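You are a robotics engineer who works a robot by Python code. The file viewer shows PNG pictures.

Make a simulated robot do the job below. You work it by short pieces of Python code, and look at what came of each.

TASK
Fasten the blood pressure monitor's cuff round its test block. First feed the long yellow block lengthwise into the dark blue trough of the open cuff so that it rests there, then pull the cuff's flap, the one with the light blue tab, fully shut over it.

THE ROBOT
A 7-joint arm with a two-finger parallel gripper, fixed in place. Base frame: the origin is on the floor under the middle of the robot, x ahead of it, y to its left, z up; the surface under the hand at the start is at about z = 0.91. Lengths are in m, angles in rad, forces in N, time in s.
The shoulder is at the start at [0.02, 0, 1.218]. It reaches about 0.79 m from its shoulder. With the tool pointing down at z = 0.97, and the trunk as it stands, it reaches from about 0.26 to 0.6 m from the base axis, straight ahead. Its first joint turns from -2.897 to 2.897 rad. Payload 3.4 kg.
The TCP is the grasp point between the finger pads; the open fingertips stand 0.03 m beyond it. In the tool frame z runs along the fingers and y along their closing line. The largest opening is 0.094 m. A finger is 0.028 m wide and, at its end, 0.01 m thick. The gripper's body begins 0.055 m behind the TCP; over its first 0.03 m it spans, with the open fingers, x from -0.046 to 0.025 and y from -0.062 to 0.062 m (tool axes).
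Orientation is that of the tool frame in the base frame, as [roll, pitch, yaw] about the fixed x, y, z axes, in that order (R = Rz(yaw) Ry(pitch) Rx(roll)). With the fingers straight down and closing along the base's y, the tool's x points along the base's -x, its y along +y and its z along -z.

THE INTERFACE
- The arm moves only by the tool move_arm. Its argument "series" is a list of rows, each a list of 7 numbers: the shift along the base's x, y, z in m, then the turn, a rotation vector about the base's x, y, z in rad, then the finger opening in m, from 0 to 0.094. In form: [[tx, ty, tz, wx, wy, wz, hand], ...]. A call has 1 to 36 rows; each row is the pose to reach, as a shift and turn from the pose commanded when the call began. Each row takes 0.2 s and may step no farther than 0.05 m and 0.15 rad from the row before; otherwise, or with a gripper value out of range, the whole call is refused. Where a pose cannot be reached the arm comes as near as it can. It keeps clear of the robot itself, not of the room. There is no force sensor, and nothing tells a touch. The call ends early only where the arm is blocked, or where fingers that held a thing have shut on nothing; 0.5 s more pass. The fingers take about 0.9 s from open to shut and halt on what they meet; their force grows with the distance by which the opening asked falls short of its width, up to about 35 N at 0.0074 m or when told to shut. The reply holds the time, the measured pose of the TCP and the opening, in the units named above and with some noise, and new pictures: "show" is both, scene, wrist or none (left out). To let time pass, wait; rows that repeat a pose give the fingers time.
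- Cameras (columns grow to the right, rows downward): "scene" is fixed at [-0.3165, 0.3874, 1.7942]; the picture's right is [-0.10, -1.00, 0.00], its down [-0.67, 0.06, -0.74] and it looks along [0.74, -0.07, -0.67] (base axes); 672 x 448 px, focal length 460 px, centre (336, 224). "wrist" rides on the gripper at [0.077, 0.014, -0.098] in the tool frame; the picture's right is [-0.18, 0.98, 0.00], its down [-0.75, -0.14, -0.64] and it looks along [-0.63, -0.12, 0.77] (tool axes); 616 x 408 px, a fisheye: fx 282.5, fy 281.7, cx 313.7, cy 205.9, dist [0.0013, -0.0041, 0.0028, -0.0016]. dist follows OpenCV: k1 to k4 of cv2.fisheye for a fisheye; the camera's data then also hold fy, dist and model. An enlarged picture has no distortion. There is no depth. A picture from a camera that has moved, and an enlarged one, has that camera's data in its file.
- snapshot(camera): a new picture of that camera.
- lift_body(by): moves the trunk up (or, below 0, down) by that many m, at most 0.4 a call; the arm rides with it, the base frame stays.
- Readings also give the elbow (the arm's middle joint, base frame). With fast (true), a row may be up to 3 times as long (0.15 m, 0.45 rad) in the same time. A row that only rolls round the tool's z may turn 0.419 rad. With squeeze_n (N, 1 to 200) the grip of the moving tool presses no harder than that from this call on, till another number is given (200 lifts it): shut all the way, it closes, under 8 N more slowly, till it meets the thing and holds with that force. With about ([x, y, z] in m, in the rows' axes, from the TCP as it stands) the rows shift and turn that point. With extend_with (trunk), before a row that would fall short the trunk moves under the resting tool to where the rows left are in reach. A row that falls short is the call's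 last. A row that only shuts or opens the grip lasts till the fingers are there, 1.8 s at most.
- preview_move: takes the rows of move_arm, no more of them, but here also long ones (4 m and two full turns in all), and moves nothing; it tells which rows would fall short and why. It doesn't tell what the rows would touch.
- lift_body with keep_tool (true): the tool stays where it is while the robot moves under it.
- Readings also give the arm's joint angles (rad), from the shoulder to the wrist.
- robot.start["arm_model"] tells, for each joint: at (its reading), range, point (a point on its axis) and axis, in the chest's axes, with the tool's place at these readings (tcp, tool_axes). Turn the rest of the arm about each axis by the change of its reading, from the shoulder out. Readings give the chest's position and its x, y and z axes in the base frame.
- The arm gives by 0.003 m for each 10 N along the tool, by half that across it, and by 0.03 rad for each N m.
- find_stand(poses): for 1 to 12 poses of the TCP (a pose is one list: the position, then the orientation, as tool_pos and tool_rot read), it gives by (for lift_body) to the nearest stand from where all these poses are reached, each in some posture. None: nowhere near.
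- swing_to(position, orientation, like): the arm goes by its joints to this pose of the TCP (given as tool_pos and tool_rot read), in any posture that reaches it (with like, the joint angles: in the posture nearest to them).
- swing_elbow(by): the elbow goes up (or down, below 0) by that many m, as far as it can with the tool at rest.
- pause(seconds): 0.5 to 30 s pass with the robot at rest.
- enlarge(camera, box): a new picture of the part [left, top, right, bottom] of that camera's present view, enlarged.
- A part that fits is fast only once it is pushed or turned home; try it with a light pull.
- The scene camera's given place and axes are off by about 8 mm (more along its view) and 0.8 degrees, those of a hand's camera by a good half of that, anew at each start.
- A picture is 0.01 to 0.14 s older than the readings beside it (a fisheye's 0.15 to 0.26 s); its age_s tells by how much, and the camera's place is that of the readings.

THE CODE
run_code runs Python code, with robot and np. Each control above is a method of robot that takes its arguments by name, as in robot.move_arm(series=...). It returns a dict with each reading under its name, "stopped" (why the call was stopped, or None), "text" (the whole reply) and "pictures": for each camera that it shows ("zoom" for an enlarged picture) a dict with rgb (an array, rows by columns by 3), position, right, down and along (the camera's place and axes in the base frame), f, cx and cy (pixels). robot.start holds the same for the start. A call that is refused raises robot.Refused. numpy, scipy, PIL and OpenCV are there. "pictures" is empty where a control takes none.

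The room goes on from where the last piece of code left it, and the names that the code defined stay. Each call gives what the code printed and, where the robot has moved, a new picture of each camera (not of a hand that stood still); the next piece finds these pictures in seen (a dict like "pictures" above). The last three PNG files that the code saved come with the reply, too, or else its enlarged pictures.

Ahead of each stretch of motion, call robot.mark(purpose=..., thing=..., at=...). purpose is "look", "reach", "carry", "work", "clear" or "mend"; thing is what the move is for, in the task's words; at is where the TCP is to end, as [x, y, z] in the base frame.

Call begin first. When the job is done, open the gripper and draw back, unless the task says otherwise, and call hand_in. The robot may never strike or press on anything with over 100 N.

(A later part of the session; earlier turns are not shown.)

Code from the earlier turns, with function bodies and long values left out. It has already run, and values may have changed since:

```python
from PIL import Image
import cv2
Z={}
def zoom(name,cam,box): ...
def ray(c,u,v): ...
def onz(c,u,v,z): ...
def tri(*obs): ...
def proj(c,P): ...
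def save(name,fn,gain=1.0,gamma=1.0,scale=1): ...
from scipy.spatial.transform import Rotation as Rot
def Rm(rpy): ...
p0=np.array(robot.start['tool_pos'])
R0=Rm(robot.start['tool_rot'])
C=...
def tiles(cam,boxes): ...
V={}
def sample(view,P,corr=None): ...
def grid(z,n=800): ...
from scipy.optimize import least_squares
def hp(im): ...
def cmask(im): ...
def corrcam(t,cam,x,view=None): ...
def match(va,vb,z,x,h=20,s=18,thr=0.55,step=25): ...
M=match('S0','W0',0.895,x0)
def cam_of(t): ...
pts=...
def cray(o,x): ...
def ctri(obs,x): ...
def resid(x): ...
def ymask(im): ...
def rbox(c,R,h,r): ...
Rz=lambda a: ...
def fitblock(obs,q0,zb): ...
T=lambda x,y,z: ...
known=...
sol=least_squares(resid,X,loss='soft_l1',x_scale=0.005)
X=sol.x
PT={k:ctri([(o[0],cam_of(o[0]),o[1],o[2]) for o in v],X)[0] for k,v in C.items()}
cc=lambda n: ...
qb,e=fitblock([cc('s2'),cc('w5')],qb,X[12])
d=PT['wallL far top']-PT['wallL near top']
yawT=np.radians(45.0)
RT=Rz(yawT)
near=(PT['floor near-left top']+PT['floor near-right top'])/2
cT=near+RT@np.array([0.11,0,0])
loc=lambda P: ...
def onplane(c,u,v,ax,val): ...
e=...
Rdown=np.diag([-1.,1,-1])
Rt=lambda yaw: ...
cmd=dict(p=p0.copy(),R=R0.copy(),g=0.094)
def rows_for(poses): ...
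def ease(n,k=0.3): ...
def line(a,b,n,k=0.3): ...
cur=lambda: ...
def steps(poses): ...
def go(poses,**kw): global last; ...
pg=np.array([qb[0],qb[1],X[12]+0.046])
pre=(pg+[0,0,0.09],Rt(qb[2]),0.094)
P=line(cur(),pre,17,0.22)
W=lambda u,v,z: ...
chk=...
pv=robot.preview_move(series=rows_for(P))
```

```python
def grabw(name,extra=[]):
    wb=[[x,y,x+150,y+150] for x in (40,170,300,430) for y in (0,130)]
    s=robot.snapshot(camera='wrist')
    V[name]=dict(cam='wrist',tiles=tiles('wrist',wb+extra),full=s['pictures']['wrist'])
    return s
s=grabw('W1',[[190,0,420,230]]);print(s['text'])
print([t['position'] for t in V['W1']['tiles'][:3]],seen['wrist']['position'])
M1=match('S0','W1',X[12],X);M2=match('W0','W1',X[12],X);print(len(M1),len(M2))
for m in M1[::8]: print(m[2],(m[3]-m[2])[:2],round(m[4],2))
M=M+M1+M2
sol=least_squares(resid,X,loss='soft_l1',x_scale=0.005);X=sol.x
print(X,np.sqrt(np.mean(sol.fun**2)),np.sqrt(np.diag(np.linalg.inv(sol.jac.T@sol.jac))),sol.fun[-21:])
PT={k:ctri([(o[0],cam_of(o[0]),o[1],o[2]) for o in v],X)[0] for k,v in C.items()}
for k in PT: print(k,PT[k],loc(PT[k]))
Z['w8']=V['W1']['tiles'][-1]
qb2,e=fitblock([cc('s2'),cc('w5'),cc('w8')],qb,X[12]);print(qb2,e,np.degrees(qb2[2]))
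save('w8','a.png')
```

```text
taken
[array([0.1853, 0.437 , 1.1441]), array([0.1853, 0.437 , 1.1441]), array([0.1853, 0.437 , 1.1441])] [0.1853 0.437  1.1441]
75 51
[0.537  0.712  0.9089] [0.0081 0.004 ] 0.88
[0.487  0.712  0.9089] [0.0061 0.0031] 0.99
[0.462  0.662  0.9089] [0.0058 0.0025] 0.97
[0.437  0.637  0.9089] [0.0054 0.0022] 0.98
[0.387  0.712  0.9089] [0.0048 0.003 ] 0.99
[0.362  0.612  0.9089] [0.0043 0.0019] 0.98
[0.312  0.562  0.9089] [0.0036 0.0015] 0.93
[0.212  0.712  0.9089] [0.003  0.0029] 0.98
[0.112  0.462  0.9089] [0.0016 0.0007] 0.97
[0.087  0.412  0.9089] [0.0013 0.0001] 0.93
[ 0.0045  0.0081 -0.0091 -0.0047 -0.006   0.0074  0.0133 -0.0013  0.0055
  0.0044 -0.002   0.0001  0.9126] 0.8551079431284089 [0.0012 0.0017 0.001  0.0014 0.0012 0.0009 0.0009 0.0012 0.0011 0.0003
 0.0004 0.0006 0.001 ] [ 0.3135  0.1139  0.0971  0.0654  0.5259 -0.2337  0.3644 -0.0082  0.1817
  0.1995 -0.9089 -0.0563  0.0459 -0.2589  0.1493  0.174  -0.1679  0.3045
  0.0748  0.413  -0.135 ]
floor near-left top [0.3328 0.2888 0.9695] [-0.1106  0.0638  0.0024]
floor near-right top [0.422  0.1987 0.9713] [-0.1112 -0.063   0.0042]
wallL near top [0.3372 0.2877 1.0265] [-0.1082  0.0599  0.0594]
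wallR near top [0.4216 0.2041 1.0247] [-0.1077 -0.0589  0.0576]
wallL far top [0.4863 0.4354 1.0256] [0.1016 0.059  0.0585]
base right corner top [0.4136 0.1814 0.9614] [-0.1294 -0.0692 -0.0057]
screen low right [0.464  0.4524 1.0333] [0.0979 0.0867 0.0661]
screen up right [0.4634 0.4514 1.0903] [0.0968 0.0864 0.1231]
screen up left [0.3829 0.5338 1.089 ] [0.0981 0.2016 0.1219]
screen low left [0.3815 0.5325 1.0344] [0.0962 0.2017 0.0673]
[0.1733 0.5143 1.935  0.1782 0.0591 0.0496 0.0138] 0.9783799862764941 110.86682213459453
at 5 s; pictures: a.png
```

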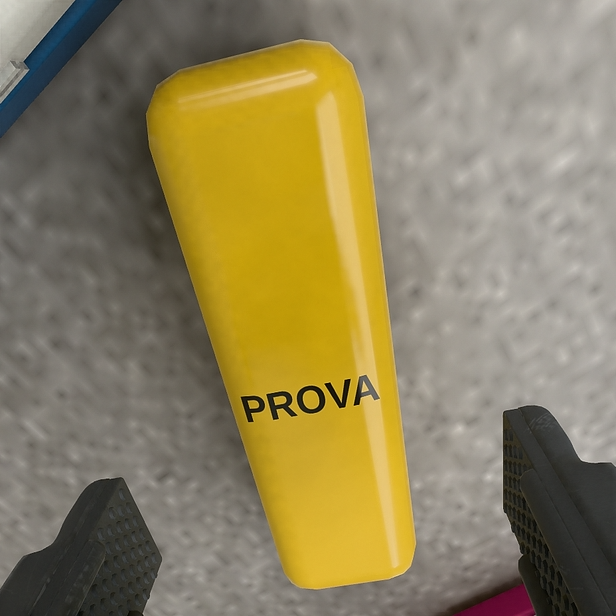

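```python
VK={}
def vkey(t): return tuple(np.round(t['position'],4))
VK[vkey(V['W0']['tiles'][0])]=0;VK[vkey(V['W1']['tiles'][0])]=1
def corrcam(t,cam,x,view=None):
    c=dict(t)
    A=np.stack([t['right'],t['down'],t['along']],1)
    U,_,Vt=np.linalg.svd(A);A=U@Vt
    e=x[0:6] if cam=='scene' else x[6:12]
    if cam=='wrist':
        k=VK.get(vkey(t))
        if k is not None and len(x)>=19+6*k: e=e+x[13+6*k:19+6*k]
    A2=A@cv2.Rodrigues(np.array(e[:3],float))[0]
    c['right'],c['down'],c['along']=A2.T
    c['position']=np.array(t['position'])+A@e[3:6]
    return c
def resid(x):
    r=list(x[0:3]/0.008)+list(x[3:6]/np.array([.005,.005,.008]))+list(x[6:9]/0.006)+list(x[9:12]/0.003)+[(x[12]-0.91)/0.004]
    r+=list((x[13:].reshape(-1,6)/np.array([.003]*3+[.0008]*3)).ravel())
    cache={}
    def cr(o):
        k=id(o[0])
        if k not in cache: cache[k]=corrcam(o[0],o[1],x)
        return ray(cache[k],o[2],o[3])
    for m in M:
        P=[]
        for o in m[:2]:
            c,d=cr(o);P.append(c+d*(x[12]-c[2])/d[2])
        r+=list((P[0]-P[1])[:2]/0.001)
    for obs in pts:
        Rr=[cr(o) for o in obs]
        A=sum(np.eye(3)-np.outer(d,d) for c,d in Rr);b=sum((np.eye(3)-np.outer(d,d))@c for c,d in Rr);p=np.linalg.solve(A,b)
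        for c,d in Rr: r+=list(np.cross(p-c,d)/0.0007)
    for o,P,s in known:
        c,d=cr(o) if o[1]=='scene' else ray(corrcam(o[0],o[1],x[:13]),o[2],o[3])
        r+=list(np.cross(P-c,d)/s)
    return np.array(r)
def refit():
    global X,sol,PT
    x=np.zeros(13+6*len(VK));x[:len(X)]=X
    sol=least_squares(resid,x,loss='soft_l1',x_scale=0.005);X=sol.x
    print(X[:13],'\n',X[13:].reshape(-1,6),np.sqrt(np.mean(sol.fun**2)))
    PT={k:ctri([(o[0],cam_of(o[0]),o[1],o[2]) for o in v],X)[0] for k,v in C.items()}
    for k in list(PT)[:6]: print(k,PT[k],loc(PT[k]))
refit()
qb2,e=fitblock([cc('s2'),cc('w5'),cc('w8')],qb,X[12]);print(qb2,e,np.degrees(qb2[2]))
if np.linalg.norm(qb2[:2]-qb[:2])<0.005 and abs(X[12]-0.91)<0.004:
    pg=np.array([qb2[0]+0.001,qb2[1]+0.001,X[12]+0.044])
    robot.mark(purpose='reach',thing='long yellow block',at=[float(v) for v in pg])
    P=line(cur(),(pg,Rt(qb2[2]),0.084),6,0.4)+[(pg,Rt(qb2[2]),0.045)]
    r=go(P)
```

```text
[ 0.0034  0.0053 -0.0109 -0.0024 -0.0066  0.0064  0.0114  0.0012  0.0027
  0.0039 -0.0023  0.0002  0.9112] 
 [[ 0.001  -0.0009  0.0008  0.0001  0.     -0.0001]
 [ 0.0008  0.002   0.0004  0.0002 -0.0004  0.0001]] 0.8214490273479486
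floor near-left top [0.3328 0.2889 0.9684] [-0.1105  0.0639  0.0013]
floor near-right top [0.4227 0.1989 0.9699] [-0.1106 -0.0633  0.0027]
wallL near top [0.3372 0.2878 1.0256] [-0.1081  0.06    0.0585]
wallR near top [0.4221 0.2043 1.0236] [-0.1072 -0.0591  0.0564]
wallL far top [0.4862 0.4363 1.0245] [0.1023 0.0596 0.0574]
base right corner top [0.4142 0.1816 0.9599] [-0.1288 -0.0696 -0.0072]
[0.1726 0.5144 1.9392 0.179  0.0593 0.0498 0.0139] 1.0501015936460811 111.10745364558134
clock: 6.7
tool_pos: [0.173, 0.5135, 0.955]
tool_rot: [3.142, -0.001, -1.199]
opening: 0.0639
joint angles: [-1.276, 1.206, 0.024, 1.056, 0.033, 0.874, -0.686]
elbow: [0.1102, 0.3036, 1.3]
joints allow a turn about the tool's z of: [4.712, -3.491]
trunk travel left (down, up): [-0.337, 0.049]
chest position: [0.001, 0.0024, 1.2165]
chest axes: [[1.0, 0.0, -0.0007], [0.0, 1.0, -0.0028], [0.0007, 0.0028, 1.0]]
err [-0.0006 -0.0019 -0.0002] [-0.0008 -0.0007  0.0034]
at 7 s; pictures: scene, wrist
```

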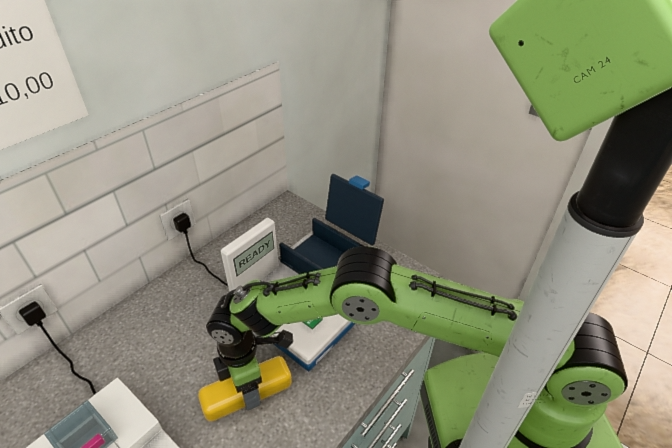

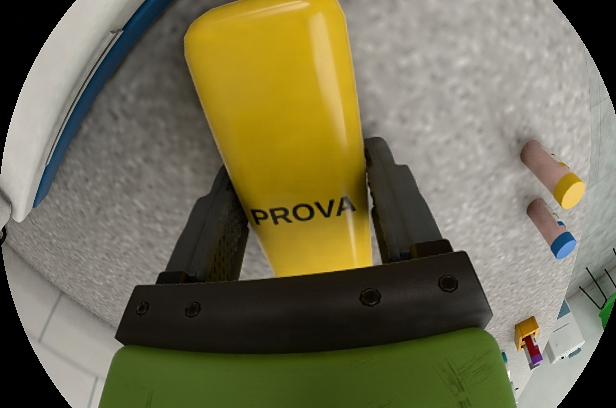

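```python
s=grabw('W2',[[170,100,430,290]]);print({k:v for k,v in s.items() if k!='pictures'})
Z['w9']=V['W2']['tiles'][-1];save('w9','a.png',1.2,0.7)
pv=robot.preview_move(series=[[0,0,0.01,0,0,0,0.045]]);print({k:v for k,v in pv.items() if k!='pictures'})
zoom('s8','scene',[180,335,320,435]);save('s8','b.png')
res=sol.fun[13+12:13+12+2*len(M)].reshape(-1,2);n=np.linalg.norm(res,axis=1);print(np.sort(n)[-15:],np.median(n))
```

```text
{'stopped': None, 'text': 'taken', 'taken': ''}
{'stopped': None, 'text': 'every row is in reach', 'every row is in reach': ''}
s8 {'position': array([-0.3165,  0.3874,  1.7942]), 'right': array([-0.0967, -0.9953,  0.    ]), 'down': array([-0.6674,  0.0648, -0.7418]), 'along': array([ 0.7384, -0.0717, -0.6706]), 'f': 2060.5, 'cx': 721.3, 'cy': -497.3, 'age_s': 0.091} (448, 672, 3)
[ 0.4302  0.4315  0.4361  0.4369  0.4959  0.5071  0.534   0.6637  0.8719
  0.904   1.1051  1.148   1.9002  2.1286 20.2465] 0.1316427125855258
at 7 s; pictures: scene, wrist, a.png, b.png
```

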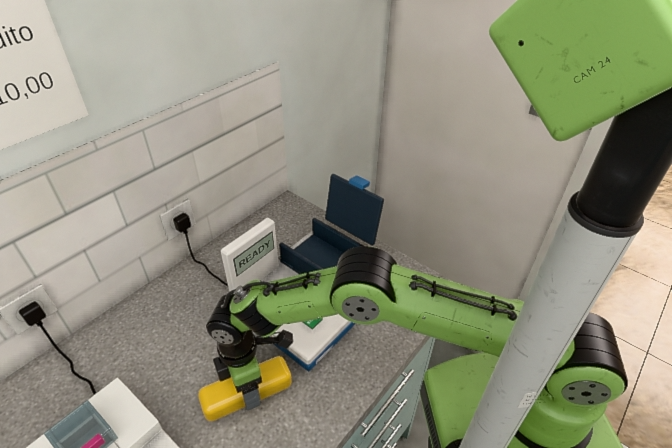

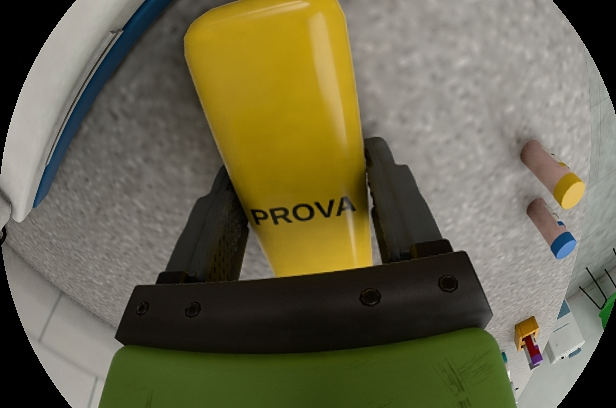

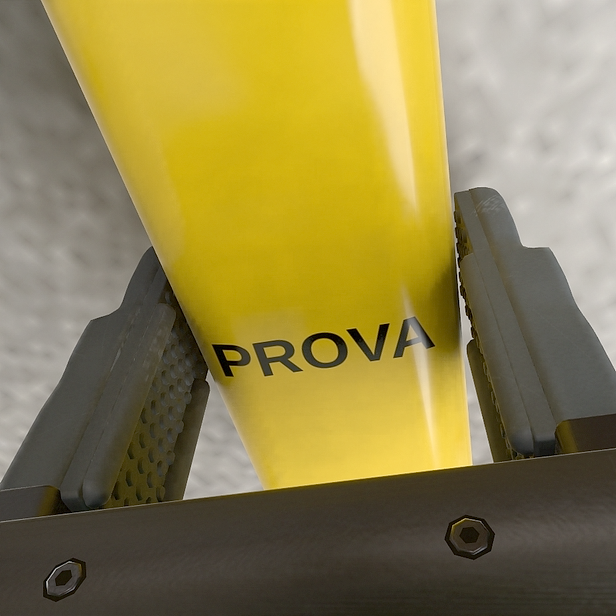

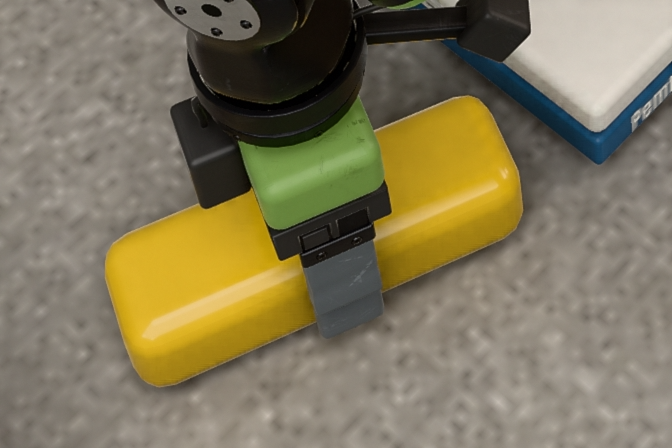

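```python
M=[m for m,e in zip(M,n) if e<1.0]
refit()
near=(PT['floor near-left top']+PT['floor near-right top'])/2
d=PT['wallL far top']-PT['wallL near top'];print(np.degrees(np.arctan2(d[1],d[0])))
cT=near+RT@np.array([0.11,0,0]);print(cT)
from scipy.special import comb
def bez(ctrl,n=400):
    ctrl=np.array(ctrl);k=len(ctrl)-1;t=np.linspace(0,1,n)[:,None]
    return sum(comb(k,i)*t**i*(1-t)**(k-i)*ctrl[i] for i in range(k+1))
def resamp(Q,n,k=0.25,w=None):
    D=np.diff(Q,axis=0); D=D[:,:3] if w is None else D*np.array(w)
    s=np.r_[0,np.cumsum(np.linalg.norm(D,axis=1))];e=ease(n,k)*s[-1]
    return np.stack([np.interp(e,s,Q[:,j]) for j in range(Q.shape[1])],1)
l0=loc(cmd['p']);y0=qb2[2];hg=0.955-X[12];print(l0,hg)
zf=hg+0.009
ctrl=[[*l0,y0],[l0[0],l0[1],0.08,y0],[l0[0],l0[1]+0.01,0.11,y0],[-0.25,0.25,0.085,yawT+0.2],[-0.235,0.08,0.075,yawT],[-0.22,0.002,zf,yawT]]
Q=resamp(bez(ctrl),20)
P=[(W(*q[:3]),Rt(q[3]),0.045) for q in Q];print(steps(P))
OB={'base':([-.13,-.075,-.06],[.13,.22,-.004]),'btn':([-.095,.125,-.01],[-.05,.17,.002]),'wallL':([-.11,.055,0],[.11,.065,.06]),'wallR':([-.11,-.065,0],[.11,-.055,.06]),'disp':([.097,.075,0],[.125,.22,.15])}
def bdist(Pl,b): return np.linalg.norm(np.maximum(0,np.maximum(np.array(b[0])-Pl,Pl-np.array(b[1]))),axis=1).min()
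def boxpts(lo,hi,st=0.005): return np.stack(np.meshgrid(*[np.linspace(a,b,max(2,int((b-a)/st)+1)) for a,b in zip(lo,hi)]),-1).reshape(-1,3)
blk=boxpts([-.09,-.03,hg-.05],[.09,.03,hg])
for (p,R,g),q in zip(P,Q):
    Pl=(p+blk@R.T-cT)@RT
    print(q,{k:round(bdist(Pl,b),3) for k,b in OB.items()},round(np.hypot(*(p+blk@R.T)[:,:2].T).min(),3))
print(robot.preview_move(series=rows_for(P))['text'])
```

```text
[ 0.0035  0.0052 -0.0109 -0.0024 -0.0065  0.0063  0.0112  0.0011  0.0026
  0.0039 -0.0024  0.0003  0.911 ] 
 [[ 0.0008 -0.0008  0.0009  0.0001  0.     -0.0002]
 [ 0.001   0.0017  0.0002  0.0003 -0.0004  0.0002]] 0.20793901456544064
floor near-left top [0.333  0.2889 0.9683] [-0.1103  0.0638  0.0012]
floor near-right top [0.4228 0.1989 0.9698] [-0.1104 -0.0634  0.0026]
wallL near top [0.3373 0.2878 1.0256] [-0.108   0.0599  0.0585]
wallR near top [0.4223 0.2043 1.0235] [-0.107  -0.0593  0.0564]
wallL far top [0.4864 0.4364 1.0245] [0.1024 0.0595 0.0574]
base right corner top [0.4144 0.1815 0.9598] [-0.1287 -0.0698 -0.0073]
44.901371681449255
[0.4557 0.3217 0.969 ]
[-0.0625  0.3364 -0.0139] 0.04395863586182236
(np.float64(0.028466260038841035), 0.11989288945355209)
[-0.0625  0.3364 -0.0094  1.9392] {'base': np.float64(0.022), 'btn': np.float64(0.072), 'wallL': np.float64(0.177), 'wallR': np.float64(0.297), 'disp': np.float64(0.163)} 0.457
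[-0.0626  0.3365  0.0035  1.9386] {'base': np.float64(0.022), 'btn': np.float64(0.072), 'wallL': np.float64(0.177), 'wallR': np.float64(0.297), 'disp': np.float64(0.163)} 0.457
[-0.0637  0.3364  0.0236  1.9329] {'base': np.float64(0.022), 'btn': np.float64(0.072), 'wallL': np.float64(0.177), 'wallR': np.float64(0.297), 'disp': np.float64(0.164)} 0.455
[-0.0694  0.3342  0.0481  1.9028] {'base': np.float64(0.022), 'btn': np.float64(0.07), 'wallL': np.float64(0.175), 'wallR': np.float64(0.295), 'disp': np.float64(0.17)} 0.448
[-0.0852  0.3251  0.069   1.818 ] {'base': np.float64(0.032), 'btn': np.float64(0.067), 'wallL': np.float64(0.167), 'wallR': np.float64(0.287), 'disp': np.float64(0.18)} 0.427
[-0.1062  0.3094  0.0799  1.7012] {'base': np.float64(0.04), 'btn': np.float64(0.074), 'wallL': np.float64(0.157), 'wallR': np.float64(0.276), 'disp': np.float64(0.186)} 0.399
[-0.127   0.2906  0.0846  1.5813] {'base': np.float64(0.048), 'btn': np.float64(0.086), 'wallL': np.float64(0.152), 'wallR': np.float64(0.267), 'disp': np.float64(0.18)} 0.371
[-0.1464  0.2699  0.0863  1.4652] {'base': np.float64(0.05), 'btn': np.float64(0.09), 'wallL': np.float64(0.153), 'wallR': np.float64(0.26), 'disp': np.float64(0.175)} 0.345
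[-0.164   0.2476  0.0861  1.3548] {'base': np.float64(0.048), 'btn': np.float64(0.083), 'wallL': np.float64(0.153), 'wallR': np.float64(0.255), 'disp': np.float64(0.177)} 0.321
[-0.1798  0.2239  0.0848  1.2511] {'base': np.float64(0.045), 'btn': np.float64(0.068), 'wallL': np.float64(0.143), 'wallR': np.float64(0.251), 'disp': np.float64(0.184)} 0.299
[-0.1935  0.199   0.0828  1.1551] {'base': np.float64(0.043), 'btn': np.float64(0.049), 'wallL': np.float64(0.125), 'wallR': np.float64(0.237), 'disp': np.float64(0.196)} 0.28
[-0.205   0.1731  0.0801  1.0676] {'base': np.float64(0.04), 'btn': np.float64(0.037), 'wallL': np.float64(0.1), 'wallR': np.float64(0.216), 'disp': np.float64(0.207)} 0.263
[-0.2142  0.1463  0.077   0.9899] {'base': np.float64(0.037), 'btn': np.float64(0.04), 'wallL': np.float64(0.071), 'wallR': np.float64(0.188), 'disp': np.float64(0.217)} 0.249
[-0.2208  0.1189  0.0735  0.923 ] {'base': np.float64(0.034), 'btn': np.float64(0.045), 'wallL': np.float64(0.04), 'wallR': np.float64(0.157), 'disp': np.float64(0.225)} 0.239
[-0.2248  0.091   0.0697  0.8679] {'base': np.float64(0.03), 'btn': np.float64(0.048), 'wallL': np.float64(0.023), 'wallR': np.float64(0.126), 'disp': np.float64(0.23)} 0.234
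[-0.2261  0.0632  0.0655  0.8263] {'base': np.float64(0.026), 'btn': np.float64(0.055), 'wallL': np.float64(0.026), 'wallR': np.float64(0.095), 'disp': np.float64(0.233)} 0.233
[-0.2251  0.0382  0.0611  0.8006] {'base': np.float64(0.022), 'btn': np.float64(0.07), 'wallL': np.float64(0.025), 'wallR': np.float64(0.069), 'disp': np.float64(0.233)} 0.236
[-0.2228  0.0186  0.0571  0.7888] {'base': np.float64(0.017), 'btn': np.float64(0.086), 'wallL': np.float64(0.024), 'wallR': np.float64(0.049), 'disp': np.float64(0.231)} 0.241
[-0.2208  0.0062  0.0541  0.7856] {'base': np.float64(0.014), 'btn': np.float64(0.096), 'wallL': np.float64(0.028), 'wallR': np.float64(0.038), 'disp': np.float64(0.231)} 0.246
[-0.22    0.002   0.053   0.7854] {'base': np.float64(0.013), 'btn': np.float64(0.1), 'wallL': np.float64(0.03), 'wallR': np.float64(0.034), 'disp': np.float64(0.231)} 0.248
every row is in reach
at 7 s; pictures: scene, wrist
```

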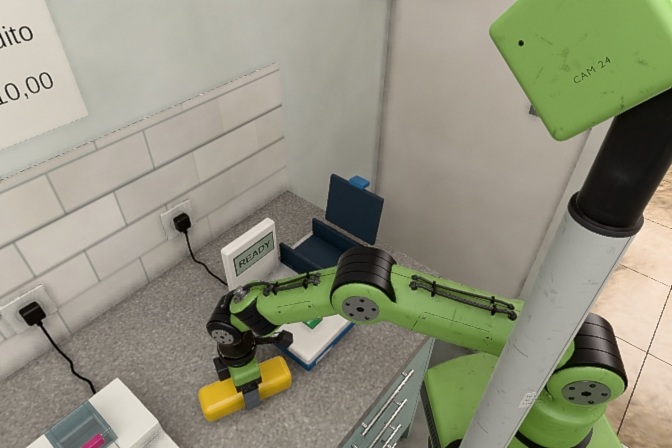

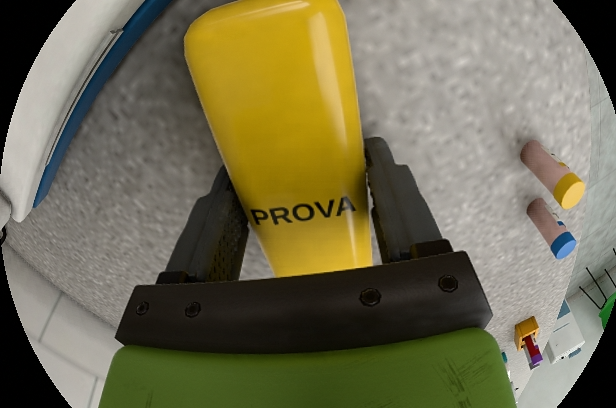

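```python
robot.mark(purpose='carry',thing='long yellow block',at=[float(v) for v in W(0,0,hg)])
r=go(P)
```

```text
clock: 11.2
tool_pos: [0.2986, 0.1652, 1.0228]
tool_rot: [3.138, -0.002, -2.355]
opening: 0.0639
joint angles: [-0.564, 0.6, -0.047, 2.231, -0.031, 0.309, -0.253]
elbow: [0.1993, 0.1111, 1.4622]
joints allow a turn about the tool's z of: [3.142, -2.618]
trunk travel left (down, up): [-0.337, 0.049]
chest position: [0.0021, 0.0023, 1.2178]
chest axes: [[1.0, 0.0, -0.0013], [0.0, 1.0, -0.0015], [0.0013, 0.0015, 1.0]]
err [-0.0001 -0.0024  0.0008] [0.0011 0.004  0.0012]
at 11 s; pictures: scene, wrist
```

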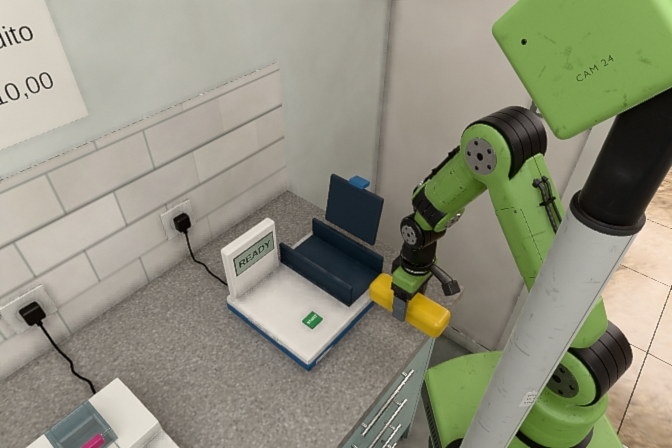

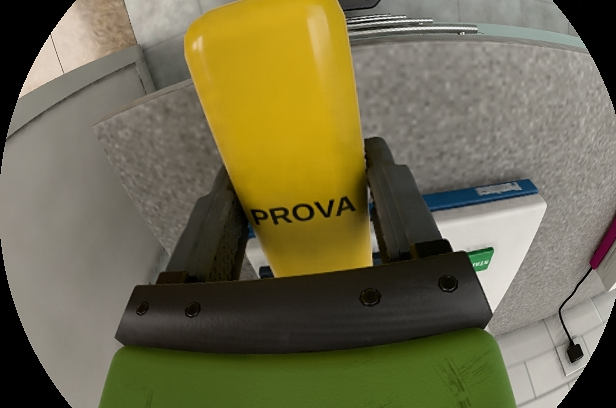

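```python
s=grabw('W3',[[220,200,420,300]]);VK[vkey(V['W3']['tiles'][0])]=len(VK)
M1=match('S0','W3',X[12],X,s=10);M2=match('W0','W3',X[12],X,s=10);print(len(M1),len(M2))
for m in M1[::8]: print(m[2],(m[3]-m[2])[:2],round(m[4],2))
M=M+M1+M2;refit()
Z['w10']=V['W3']['tiles'][-1]
zoom('s9','scene',[320,235,470,345])
def edges(lo,hi,f):
    c=np.array([[a,b,d] for a in(lo[0],hi[0]) for b in(lo[1],hi[1]) for d in(lo[2],hi[2])])
    return [(f(c[i]),f(c[j])) for i in range(8) for j in range(i+1,8) if bin(i^j).count('1')==1]
def overlay(c,E,fn,sc=1.5,gamma=0.7):
    im=cv2.resize((255*(c['rgb']/255.)**gamma).astype(np.uint8),None,fx=sc,fy=sc,interpolation=cv2.INTER_CUBIC)
    for a,b in E:
        uv=proj(c,np.linspace(a,b,12))*sc-0.5
        cv2.polylines(im,[np.round(uv*16).astype(np.int32)],False,(255,0,0),1,cv2.LINE_AA,4)
    Image.fromarray(im).save(fn)
Wf=lambda q:W(*q)
ET=edges([-.11,.055,0],[.11,.065,.058],Wf)+edges([-.11,-.065,0],[.11,-.055,.058],Wf)+edges([-.11,-.065,-.005],[.11,.065,0],Wf)
pm,Rmm=np.array(r['tool_pos']),Rm(r['tool_rot']);print(loc(pm))
EB=edges([-.09,-.03,hg-.05],[.09,.03,hg],lambda q:pm+Rmm@q)
overlay(cc('s9'),ET+EB,'a.png');overlay(cc('w10'),ET,'b.png')
```

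```text
84 89
[0.495 0.095 0.911] [-0.0007  0.0004] 0.85
[0.345 0.67  0.911] [-0.0018 -0.0036] 0.97
[0.295 0.795 0.911] [-0.002 -0.005] 0.89
[0.27  0.82  0.911] [-0.0018 -0.0053] 0.98
[0.27  0.62  0.911] [-0.0011 -0.0038] 0.99
[0.245 0.62  0.911] [-0.001 -0.004] 1.0
[0.22  0.695 0.911] [-0.0009 -0.0048] 0.96
[0.22  0.22  0.911] [ 0.0004 -0.0013] 0.97
[0.17  0.345 0.911] [ 0.0005 -0.0024] 0.96
[0.145 0.32  0.911] [ 0.0008 -0.0021] 0.76
[0.095 0.42  0.911] [ 0.0007 -0.0032] 0.95
[ 0.0035  0.0048 -0.0116 -0.0022 -0.0064  0.0053  0.0119  0.0012  0.0028
  0.0039 -0.0022  0.0004  0.9099] 
 [[ 0.0003 -0.0004 -0.0001 -0.      0.0001 -0.    ]
 [ 0.0005  0.0022 -0.0006  0.0003 -0.0008  0.0007]
 [ 0.0006 -0.0006  0.0022  0.0001  0.0004 -0.0005]] 0.19725939824663005
floor near-left top [0.3333 0.289  0.9672] [-0.1097  0.0634 -0.0018]
floor near-right top [0.4235 0.1989 0.9687] [-0.1096 -0.0641 -0.0003]
wallL near top [0.3377 0.2879 1.0246] [-0.1073  0.0595  0.0556]
wallR near top [0.4229 0.2042 1.0225] [-0.1062 -0.0599  0.0535]
wallL far top [0.4869 0.4368 1.0235] [0.1035 0.0593 0.0545]
base right corner top [0.4151 0.1814 0.9588] [-0.1279 -0.0705 -0.0103]
s9 {'position': array([-0.3165,  0.3874,  1.7942]), 'right': array([-0.0967, -0.9953,  0.    ]), 'down': array([-0.6674,  0.0648, -0.7418]), 'along': array([ 0.7384, -0.0717, -0.6706]), 'f': 1873.1, 'cx': 95.7, 'cy': -44.8, 'age_s': 0.086} (448, 672, 3)
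[-0.2218  0.0004  0.0538]
at 11 s; pictures: a.png, b.png
```

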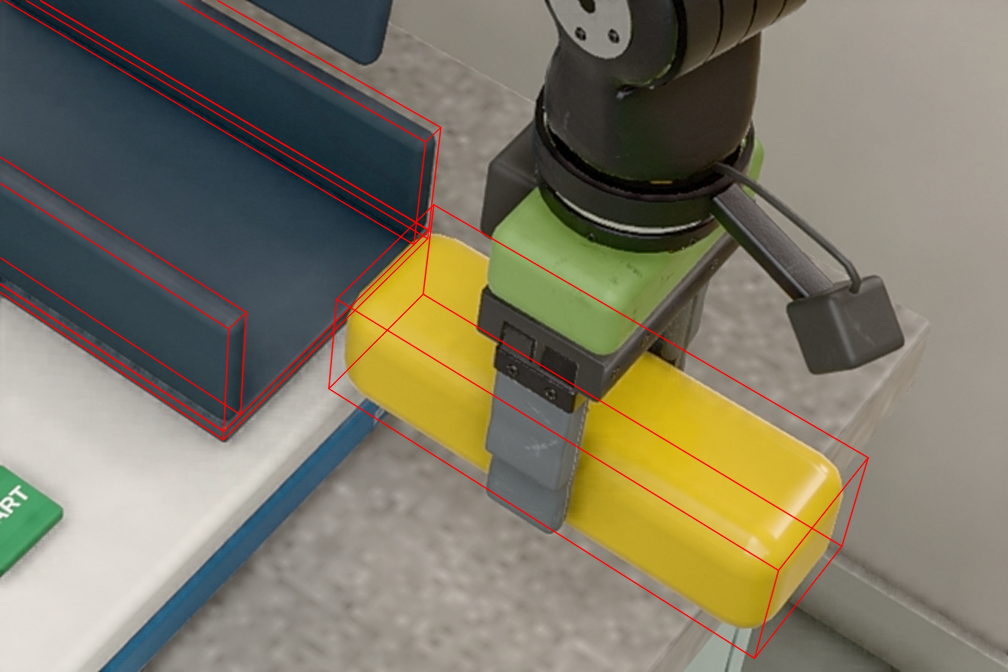

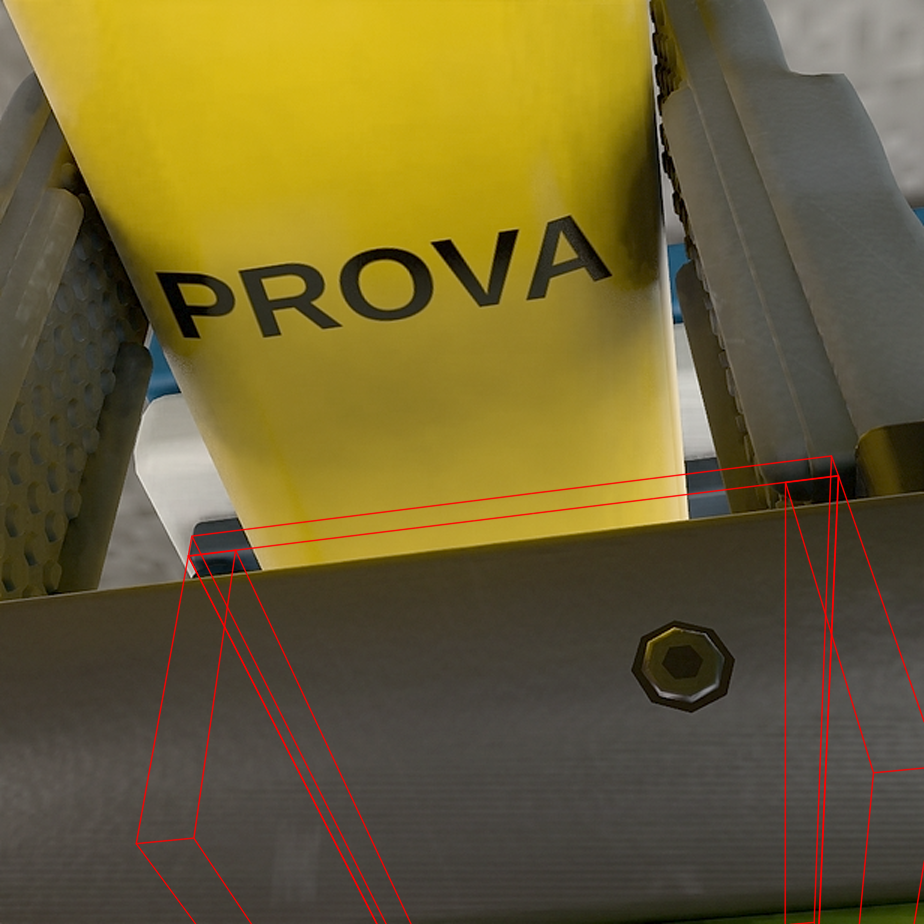

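```python
def intool(c,u,v,p,R,xv=0.014):
    o,d=ray(c,u,v);o=R.T@(o-p);d=R.T@d;return o+d*(xv-o[0])/d[0]
c7=corrcam(Z['w7'],'wrist',X[:13])
prof=[intool(c7,*uv,p0,R0) for uv in [(157,202),(265,197),(350,328),(423,329),(510,452),(600,565),(225,347),(200,380)]]
for q in prof: print(q)
thick=max(q[1] for q in prof[:5])-0.047;print('thick',thick)
if 0.032+thick<0.053:
    l0=loc(cmd['p']);zp=1.011-cT[2]
    path=np.vstack([np.linspace(l0,[-0.015,0.002,l0[2]-0.003],100),bez([[-0.015,0.002,l0[2]-0.003],[0.002,0.002,l0[2]-0.003],[0.002,0.002,zp]],50)[1:]])
    Q=resamp(path,14,0.35)
    P=[(W(*q),Rt(yawT),0.045) for q in Q];print(steps(P))
    robot.mark(purpose='carry',thing='long yellow block',at=[float(v) for v in P[-1][0]])
    r=go(P);print(loc(np.array(r['tool_pos'])))
```

```text
[0.014  0.0481 0.0304]
[0.014  0.0574 0.0276]
[0.014  0.0571 0.0031]
[0.014  0.0621 0.0013]
[ 0.014   0.0617 -0.0157]
[ 0.014   0.062  -0.0283]
[0.014  0.0473 0.0032]
[ 0.014   0.0443 -0.0009]
thick 0.015109784059713985
(np.float64(0.021576541879996882), 0.0)
clock: 14.1
tool_pos: [0.4546, 0.3225, 1.0151]
tool_rot: [3.141, 0.003, -2.355]
opening: 0.0639
joint angles: [-0.637, 1.105, 0.003, 1.033, 0.003, 1.0, -0.15]
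elbow: [0.2669, 0.1818, 1.3302]
joints allow a turn about the tool's z of: [4.189, -3.84]
trunk travel left (down, up): [-0.337, 0.049]
chest position: [0.0023, 0.0026, 1.2179]
chest axes: [[1.0, 0.0, -0.0014], [0.0, 1.0, -0.0017], [0.0014, 0.0017, 1.0]]
err [-0.0011 -0.002   0.0041] [ 0.0025 -0.0017  0.0012]
[-0.0002  0.0013  0.0461]
at 14 s; pictures: scene, wrist
```

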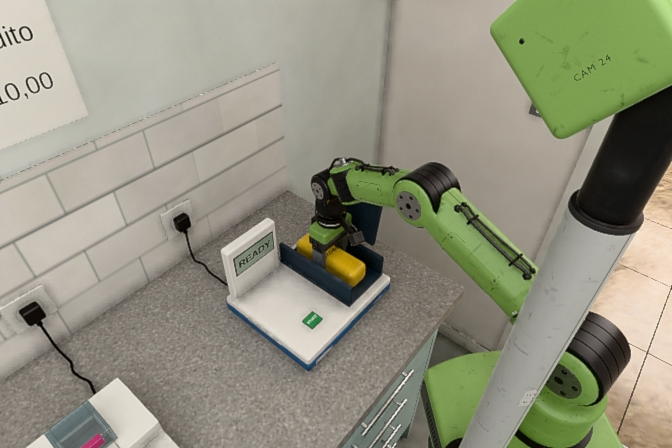

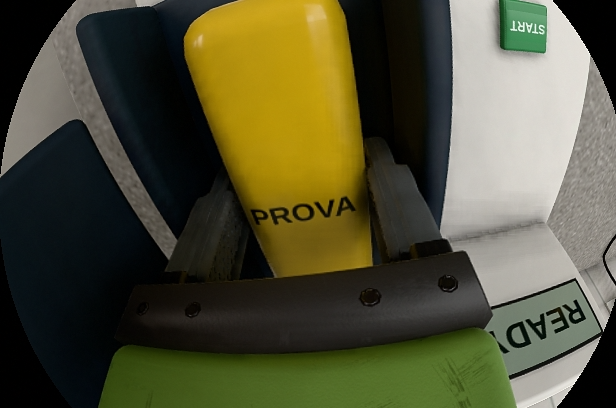

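```python
s=grabw('W4',[[10,0,210,260]]);VK[vkey(V['W4']['tiles'][0])]=len(VK)
Z['w11']=V['W4']['tiles'][-1]
zoom('w12','wrist',[40,80,190,280])
zoom('w13','wrist',[400,0,600,260])
def flapR(th): return Rot.from_euler('x',th).as_matrix()   # th=0 shut (+v), th>0 open
def flapE(hv,hz,th,L=0.128,t=0.010,wd=0.075,r0=0.0):
    f=lambda q:W(*(np.array([0,hv,hz])+flapR(th)@q))
    return edges([-wd,r0,-t/2],[wd,L,t/2],f)+edges([-.02,L,-.005],[.02,L+.012,.025],f)
EF=flapE(-0.066,0.07,np.radians(101))
overlay(cc('w11'),ET+EF,'a.png',gamma=0.5);overlay(cc('s3'),ET+EF,'b.png',gamma=0.5);overlay(cc('w13'),ET+EF,'c.png',gamma=0.5)
```

```text
w12 {'position': array([0.3889, 0.2775, 1.1122]), 'right': array([-0.5665,  0.824 ,  0.0007]), 'down': array([0.6314, 0.4335, 0.643 ]), 'along': array([ 0.5296,  0.3646, -0.7659]), 'f': 518.6, 'cx': 859.4, 'cy': 398.9, 'age_s': 0.19} (616, 616, 3)
w13 {'position': array([0.3889, 0.2775, 1.1122]), 'right': array([-0.5665,  0.824 ,  0.0007]), 'down': array([0.6314, 0.4335, 0.643 ]), 'along': array([ 0.5296,  0.3646, -0.7659]), 'f': 250.7, 'cx': 78.2, 'cy': 537.5, 'age_s': 0.19} (616, 616, 3)
at 14 s; pictures: a.png, b.png, c.png
```

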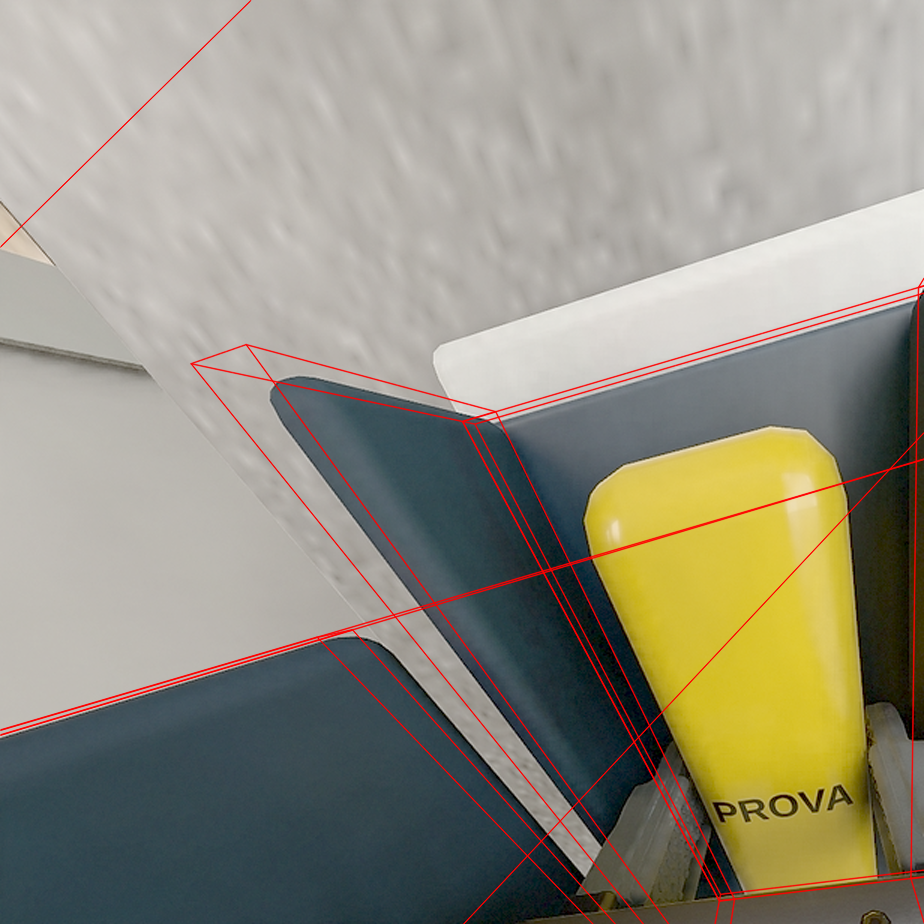

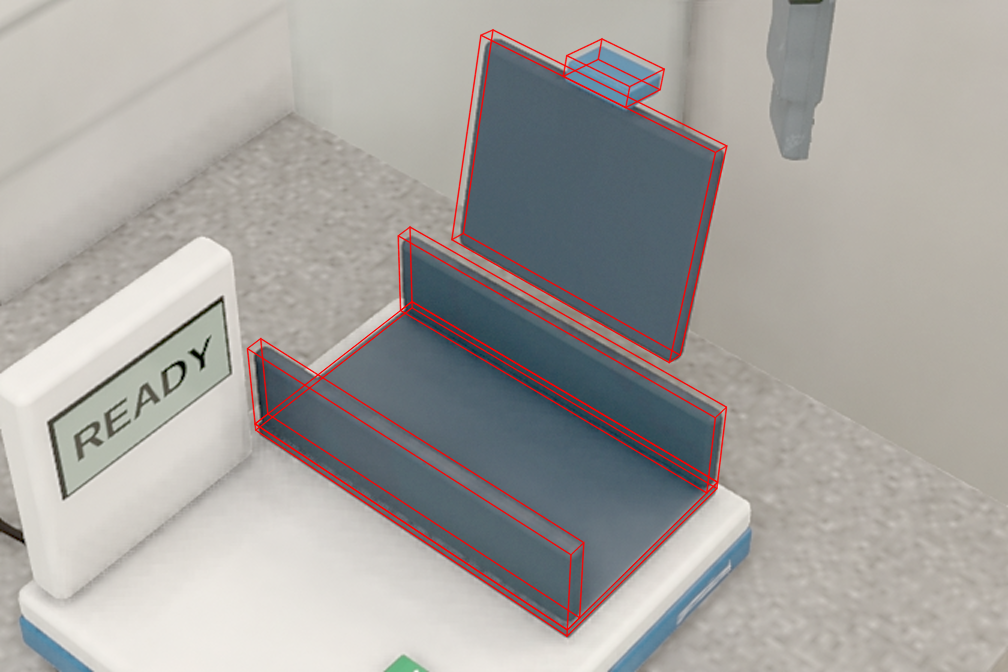

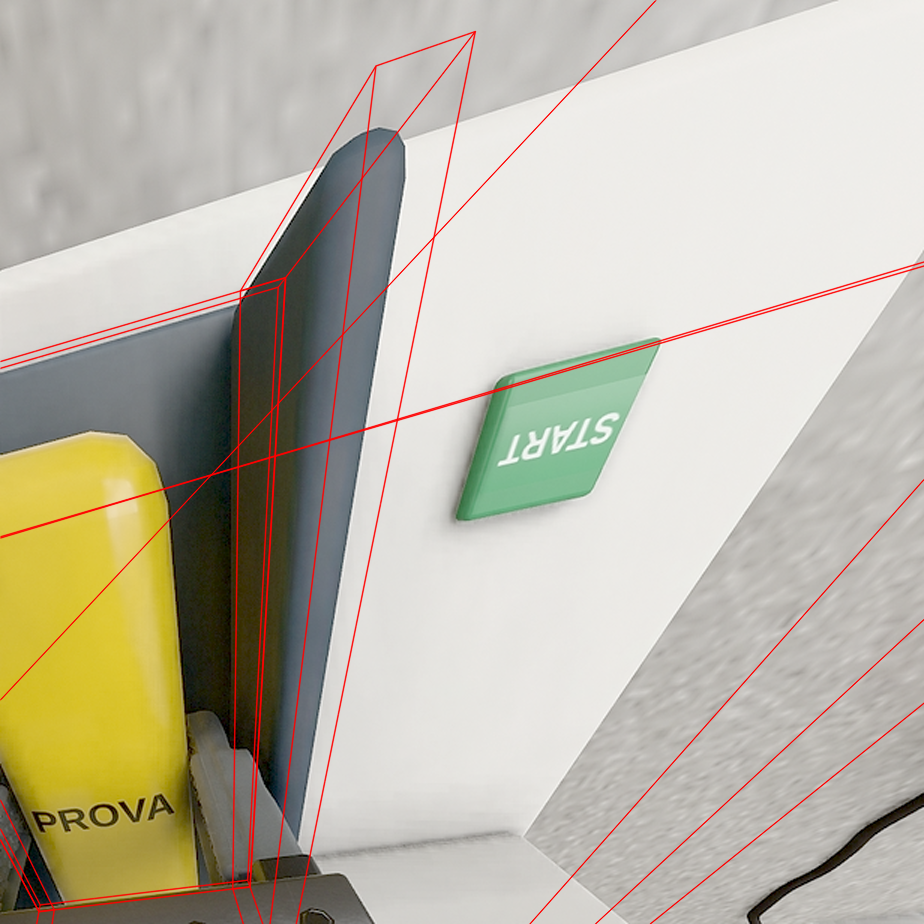

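```python
def bmask(im):
    h=cv2.cvtColor(cv2.GaussianBlur(im,(0,0),1),cv2.COLOR_RGB2HSV)
    m=((h[...,0]>92)&(h[...,0]<115)&(h[...,1]>85)&(h[...,2]>66)).astype(np.uint8)
    cs,_=cv2.findContours(m,cv2.RETR_EXTERNAL,cv2.CHAIN_APPROX_NONE)
    return max(cs,key=cv2.contourArea)[:,0,:].astype(float)+0.5
for n_,a,b in [('flap low near',('s3',449,236),('w2',162,150)),('flap top near',('s4',524,261),('w2',166,366)),('tab',('s4',360,143),('w2',288,448)),('tab2',('s4',419,114),('w2',233,481)),('tab3',('s4',309,60),('w2',305,519)),('tab4',('s4',356,179),('w2',284,426)),('tab5',('s4',414,146),('w2',231,459))]:
    Pp,e=tri((cc(a[0]),*a[1:]),(cc(b[0]),*b[1:]));print(n_,loc(Pp),e)
H=np.array([0,-0.065,0.068]);th0=np.radians(101.5);L=0.128
piv_f=np.array([0,L+0.006,0.017]);piv_t=np.array([0.006,0,0.023])
def Rtab(tilt): return RT@Rot.from_euler('x',-tilt).as_matrix()@RT.T@Rt(yawT-np.pi/2)
Rg=Rtab(np.radians(35));print(RT.T@Rg)
def tcp_at(th,R=Rg): return W(*(H+flapR(th)@piv_f))-R@piv_t
pgt=tcp_at(th0);pre=pgt-Rg[:,2]*0.035;print(loc(pgt),loc(pre),pgt)
l0=loc(cmd['p']);lp=loc(pre)
path=np.vstack([np.linspace([*l0,0],[l0[0],l0[1],0.09,0],30),bez([[l0[0],l0[1],0.09,0],[l0[0],l0[1],0.13,0],[-0.01,0.02,0.19,0.45],[-0.005,-0.005,0.255,0.95],[*lp,1]])[1:]])
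Q=resamp(path,20,0.2,w=[1,1,1,0.4])
wv=Rot.from_matrix(Rg@cmd['R'].T).as_rotvec()
P=[(cmd['p'].copy(),cmd['R'].copy(),0.072)]+[(W(*q[:3]),Rot.from_rotvec(wv*q[3]).as_matrix()@cmd['R'],0.072) for q in Q];print(steps(P))
def grip_pts(g):
    h=g/2
    return np.vstack([boxpts([-.014,h,0],[.014,h+.01,.03],.004),boxpts([-.014,-h-.01,0],[.014,-h,.03],.004),boxpts([-.014,h-.002,-.055],[.014,h+.015,0]),boxpts([-.014,-h-.015,-.055],[.014,-h+.002,0]),boxpts([-.046,-.053,-.125],[.025,.053,-.055],.01),boxpts([.06,-.005,-.135],[.11,.035,-.085],.01),boxpts([-.05,-.055,-.25],[.05,.055,-.125],.015)])
def clear(p,R,g,th):
    Pl=(p+grip_pts(g)@R.T-cT)@RT
    d={k:bdist(Pl,b) for k,b in OB.items() if k!='base'}
    d['blk']=bdist(Pl,([-.09,-.029,0],[.09,.031,.05]))
    Pf=(Pl-H)@flapR(th)
    d['flap']=bdist(Pf,([-.075,0,-.005],[.075,L,.005]));d['tab']=bdist(Pf,([-.02,L,-.005],[.02,L+.012,.025]))
    d['reach']=np.linalg.norm(p-R[:,2]*0.205-[0.021,0.001,1.2187])
    return ' '.join(f'{k} {v:.3f}' for k,v in d.items())
for p,R,g in P+[(pgt,Rg,0.072)]: print(loc(p),clear(p,R,g,th0))
arc=[(tcp_at(t),Rg,0.04) for t in np.linspace(th0,-0.03,10)]
for (p,R,g),t in zip(arc,np.linspace(th0,-0.03,10)): print(round(np.degrees(t)),loc(p),clear(p,R,g,t))
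print(robot.preview_move(series=rows_for(P+arc))['text'])
```

```text
flap low near [-0.0733 -0.0664  0.0725] [0.0004, 0.0004]
flap top near [-0.0734 -0.0899  0.1921] [0.0002, 0.0002]
tab [-0.0203 -0.0872  0.2059] [0.0004, 0.0004]
tab2 [-0.0201 -0.1145  0.2006] [0.0, 0.0]
tab3 [ 0.018  -0.1144  0.2008] [0.0, 0.0]
tab4 [-0.0204 -0.0859  0.1952] [0.0001, 0.0001]
tab5 [-0.0207 -0.1123  0.1912] [0.0, 0.0]
[[ 0.      1.     -0.    ]
 [ 0.8192 -0.     -0.5736]
 [-0.5736  0.     -0.8192]]
[ 0.     -0.1001  0.2182] [ 0.     -0.08    0.2469] [0.5265 0.2509 1.1872]
(np.float64(0.024803906970949807), 0.11672158985064449)
[0.002 0.002 0.042] btn 0.086 wallL 0.002 wallR 0.006 disp 0.051 blk 0.003 flap 0.011 tab 0.033 reach 0.542
[0.002  0.002  0.0478] btn 0.087 wallL 0.002 wallR 0.006 disp 0.053 blk 0.003 flap 0.011 tab 0.033 reach 0.542
[0.002  0.002  0.0644] btn 0.092 wallL 0.005 wallR 0.007 disp 0.053 blk 0.005 flap 0.011 tab 0.033 reach 0.542
[0.002  0.002  0.0892] btn 0.103 wallL 0.007 wallR 0.011 disp 0.053 blk 0.010 flap 0.015 tab 0.035 reach 0.544
[0.0011 0.0033 0.1122] btn 0.117 wallL 0.022 wallR 0.026 disp 0.055 blk 0.032 flap 0.019 tab 0.036 reach 0.541
[-0.0002  0.0046  0.1281] btn 0.127 wallL 0.036 wallR 0.042 disp 0.061 blk 0.047 flap 0.022 tab 0.036 reach 0.535
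[-0.0013  0.0054  0.1414] btn 0.138 wallL 0.047 wallR 0.056 disp 0.069 blk 0.059 flap 0.024 tab 0.035 reach 0.530
[-0.0023  0.0056  0.1535] btn 0.149 wallL 0.058 wallR 0.069 disp 0.073 blk 0.069 flap 0.026 tab 0.038 reach 0.526
[-0.0031  0.0053  0.1647] btn 0.159 wallL 0.068 wallR 0.080 disp 0.072 blk 0.079 flap 0.028 tab 0.043 reach 0.524
[-0.0037  0.0043  0.1753] btn 0.171 wallL 0.079 wallR 0.091 disp 0.074 blk 0.089 flap 0.029 tab 0.042 reach 0.522
[-0.0042  0.0026  0.1855] btn 0.183 wallL 0.089 wallR 0.102 disp 0.079 blk 0.098 flap 0.031 tab 0.042 reach 0.522
[-0.0046  0.0001  0.1952] btn 0.195 wallL 0.100 wallR 0.111 disp 0.084 blk 0.107 flap 0.032 tab 0.040 reach 0.523
[-0.0048 -0.0033  0.2047] btn 0.208 wallL 0.111 wallR 0.120 disp 0.088 blk 0.116 flap 0.032 tab 0.036 reach 0.525
[-0.0048 -0.0078  0.2137] btn 0.221 wallL 0.123 wallR 0.128 disp 0.093 blk 0.126 flap 0.032 tab 0.035 reach 0.528
[-0.0046 -0.0136  0.2223] btn 0.235 wallL 0.135 wallR 0.135 disp 0.101 blk 0.135 flap 0.031 tab 0.035 reach 0.532
[-0.0042 -0.0211  0.2305] btn 0.249 wallL 0.149 wallR 0.141 disp 0.112 blk 0.144 flap 0.032 tab 0.033 reach 0.538
[-0.0036 -0.0311  0.2379] btn 0.254 wallL 0.163 wallR 0.145 disp 0.126 blk 0.152 flap 0.033 tab 0.031 reach 0.544
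[-0.0026 -0.0445  0.2439] btn 0.257 wallL 0.179 wallR 0.150 disp 0.131 blk 0.160 flap 0.032 tab 0.029 reach 0.551
[-0.0014 -0.0606  0.2471] btn 0.261 wallL 0.195 wallR 0.154 disp 0.126 blk 0.168 flap 0.027 tab 0.025 reach 0.556
[-0.0004 -0.0745  0.2473] btn 0.263 wallL 0.194 wallR 0.155 disp 0.122 blk 0.172 flap 0.021 tab 0.019 reach 0.560
[ 0.     -0.08    0.2469] btn 0.264 wallL 0.193 wallR 0.156 disp 0.122 blk 0.174 flap 0.020 tab 0.018 reach 0.561
[ 0.     -0.1001  0.2182] btn 0.243 wallL 0.166 wallR 0.132 disp 0.104 blk 0.156 flap 0.005 tab 0.015 reach 0.555
102 [ 0.     -0.1001  0.2182] btn 0.243 wallL 0.166 wallR 0.132 disp 0.104 blk 0.156 flap 0.005 tab 0.000 reach 0.555
90 [ 0.     -0.0738  0.2243] btn 0.241 wallL 0.171 wallR 0.132 disp 0.102 blk 0.150 flap 0.005 tab 0.000 reach 0.554
79 [-0.     -0.0468  0.225 ] btn 0.236 wallL 0.171 wallR 0.132 disp 0.102 blk 0.144 flap 0.006 tab 0.000 reach 0.553
67 [-0.     -0.0202  0.2203] btn 0.229 wallL 0.151 wallR 0.131 disp 0.099 blk 0.138 flap 0.005 tab 0.000 reach 0.552
56 [0.     0.0049 0.2105] btn 0.217 wallL 0.130 wallR 0.130 disp 0.091 blk 0.128 flap 0.004 tab 0.000 reach 0.551
44 [0.     0.0276 0.1958] btn 0.192 wallL 0.108 wallR 0.129 disp 0.081 blk 0.113 flap 0.003 tab 0.000 reach 0.550
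33 [0.     0.0469 0.177 ] btn 0.166 wallL 0.085 wallR 0.124 disp 0.067 blk 0.095 flap 0.003 tab 0.000 reach 0.549
21 [0.     0.062  0.1546] btn 0.140 wallL 0.062 wallR 0.118 disp 0.056 blk 0.076 flap 0.005 tab 0.000 reach 0.548
10 [0.     0.0725 0.1297] btn 0.113 wallL 0.037 wallR 0.112 disp 0.045 blk 0.059 flap 0.006 tab 0.000 reach 0.547
-2 [0.     0.0777 0.1033] btn 0.089 wallL 0.013 wallR 0.107 disp 0.044 blk 0.040 flap 0.007 tab 0.000 reach 0.547
every row is in reach
at 14 s; pictures: scene, wrist
```

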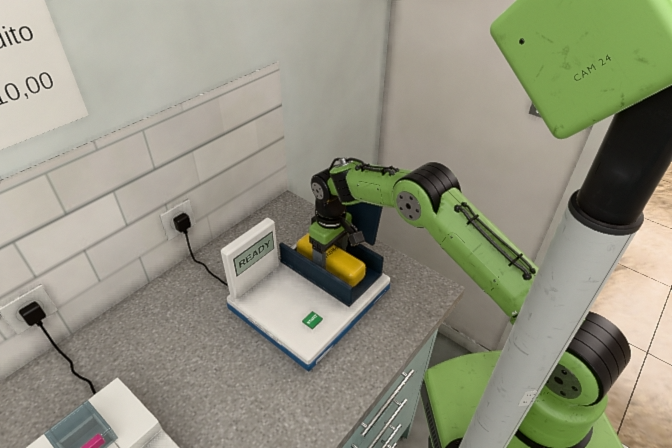

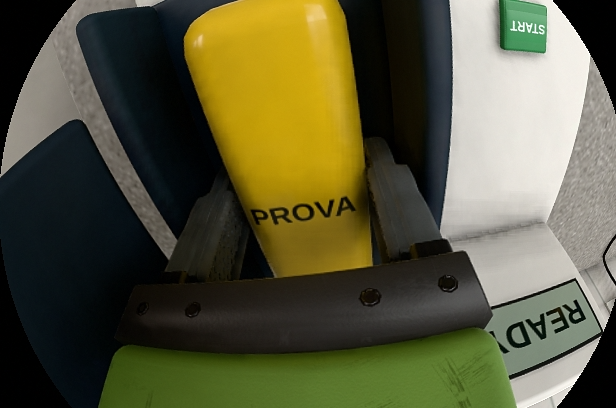

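```python
robot.mark(purpose='clear',thing='long yellow block',at=[float(v) for v in cmd['p']])
r=go(P[:1])
if r['stopped'] is None and r['opening']>0.068:
    robot.mark(purpose='reach',thing="light blue tab of the cuff's flap",at=[float(v) for v in pgt])
    r=go(P[1:]);print(loc(np.array(r['tool_pos'])))
```

```text
clock: 15.2
tool_pos: [0.4549, 0.3245, 1.0116]
tool_rot: [3.141, 0.001, -2.355]
opening: 0.0721
joint angles: [-0.637, 1.114, 0.003, 1.028, 0.002, 0.998, -0.15]
elbow: [0.2646, 0.1817, 1.3298]
joints allow a turn about the tool's z of: [4.189, -3.84]
trunk travel left (down, up): [-0.337, 0.049]
chest position: [0.0025, 0.0028, 1.2178]
chest axes: [[1.0, 0.0001, -0.0016], [-0.0001, 1.0, -0.0019], [0.0016, 0.0019, 1.0]]
err [-0.0008 -0.      0.0006] [ 0.0011 -0.0003  0.0012]
clock: 19.8
tool_pos: [0.5118, 0.263, 1.2163]
tool_rot: [3.141, 0.616, 2.359]
opening: 0.0721
joint angles: [-0.927, 1.066, -0.555, 0.637, 0.693, 1.372, 0.75]
elbow: [0.2094, 0.2273, 1.345]
joints allow a turn about the tool's z of: [2.443, -5.061]
trunk travel left (down, up): [-0.337, 0.049]
chest position: [0.0026, 0.002, 1.2174]
chest axes: [[1.0, 0.0, -0.0015], [0.0, 1.0, -0.002], [0.0015, 0.002, 1.0]]
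err [-0.0005 -0.0021  0.0004] [-0.0033 -0.004   0.0031]
[-0.0018 -0.0812  0.2473]
at 20 s; pictures: scene, wrist
```

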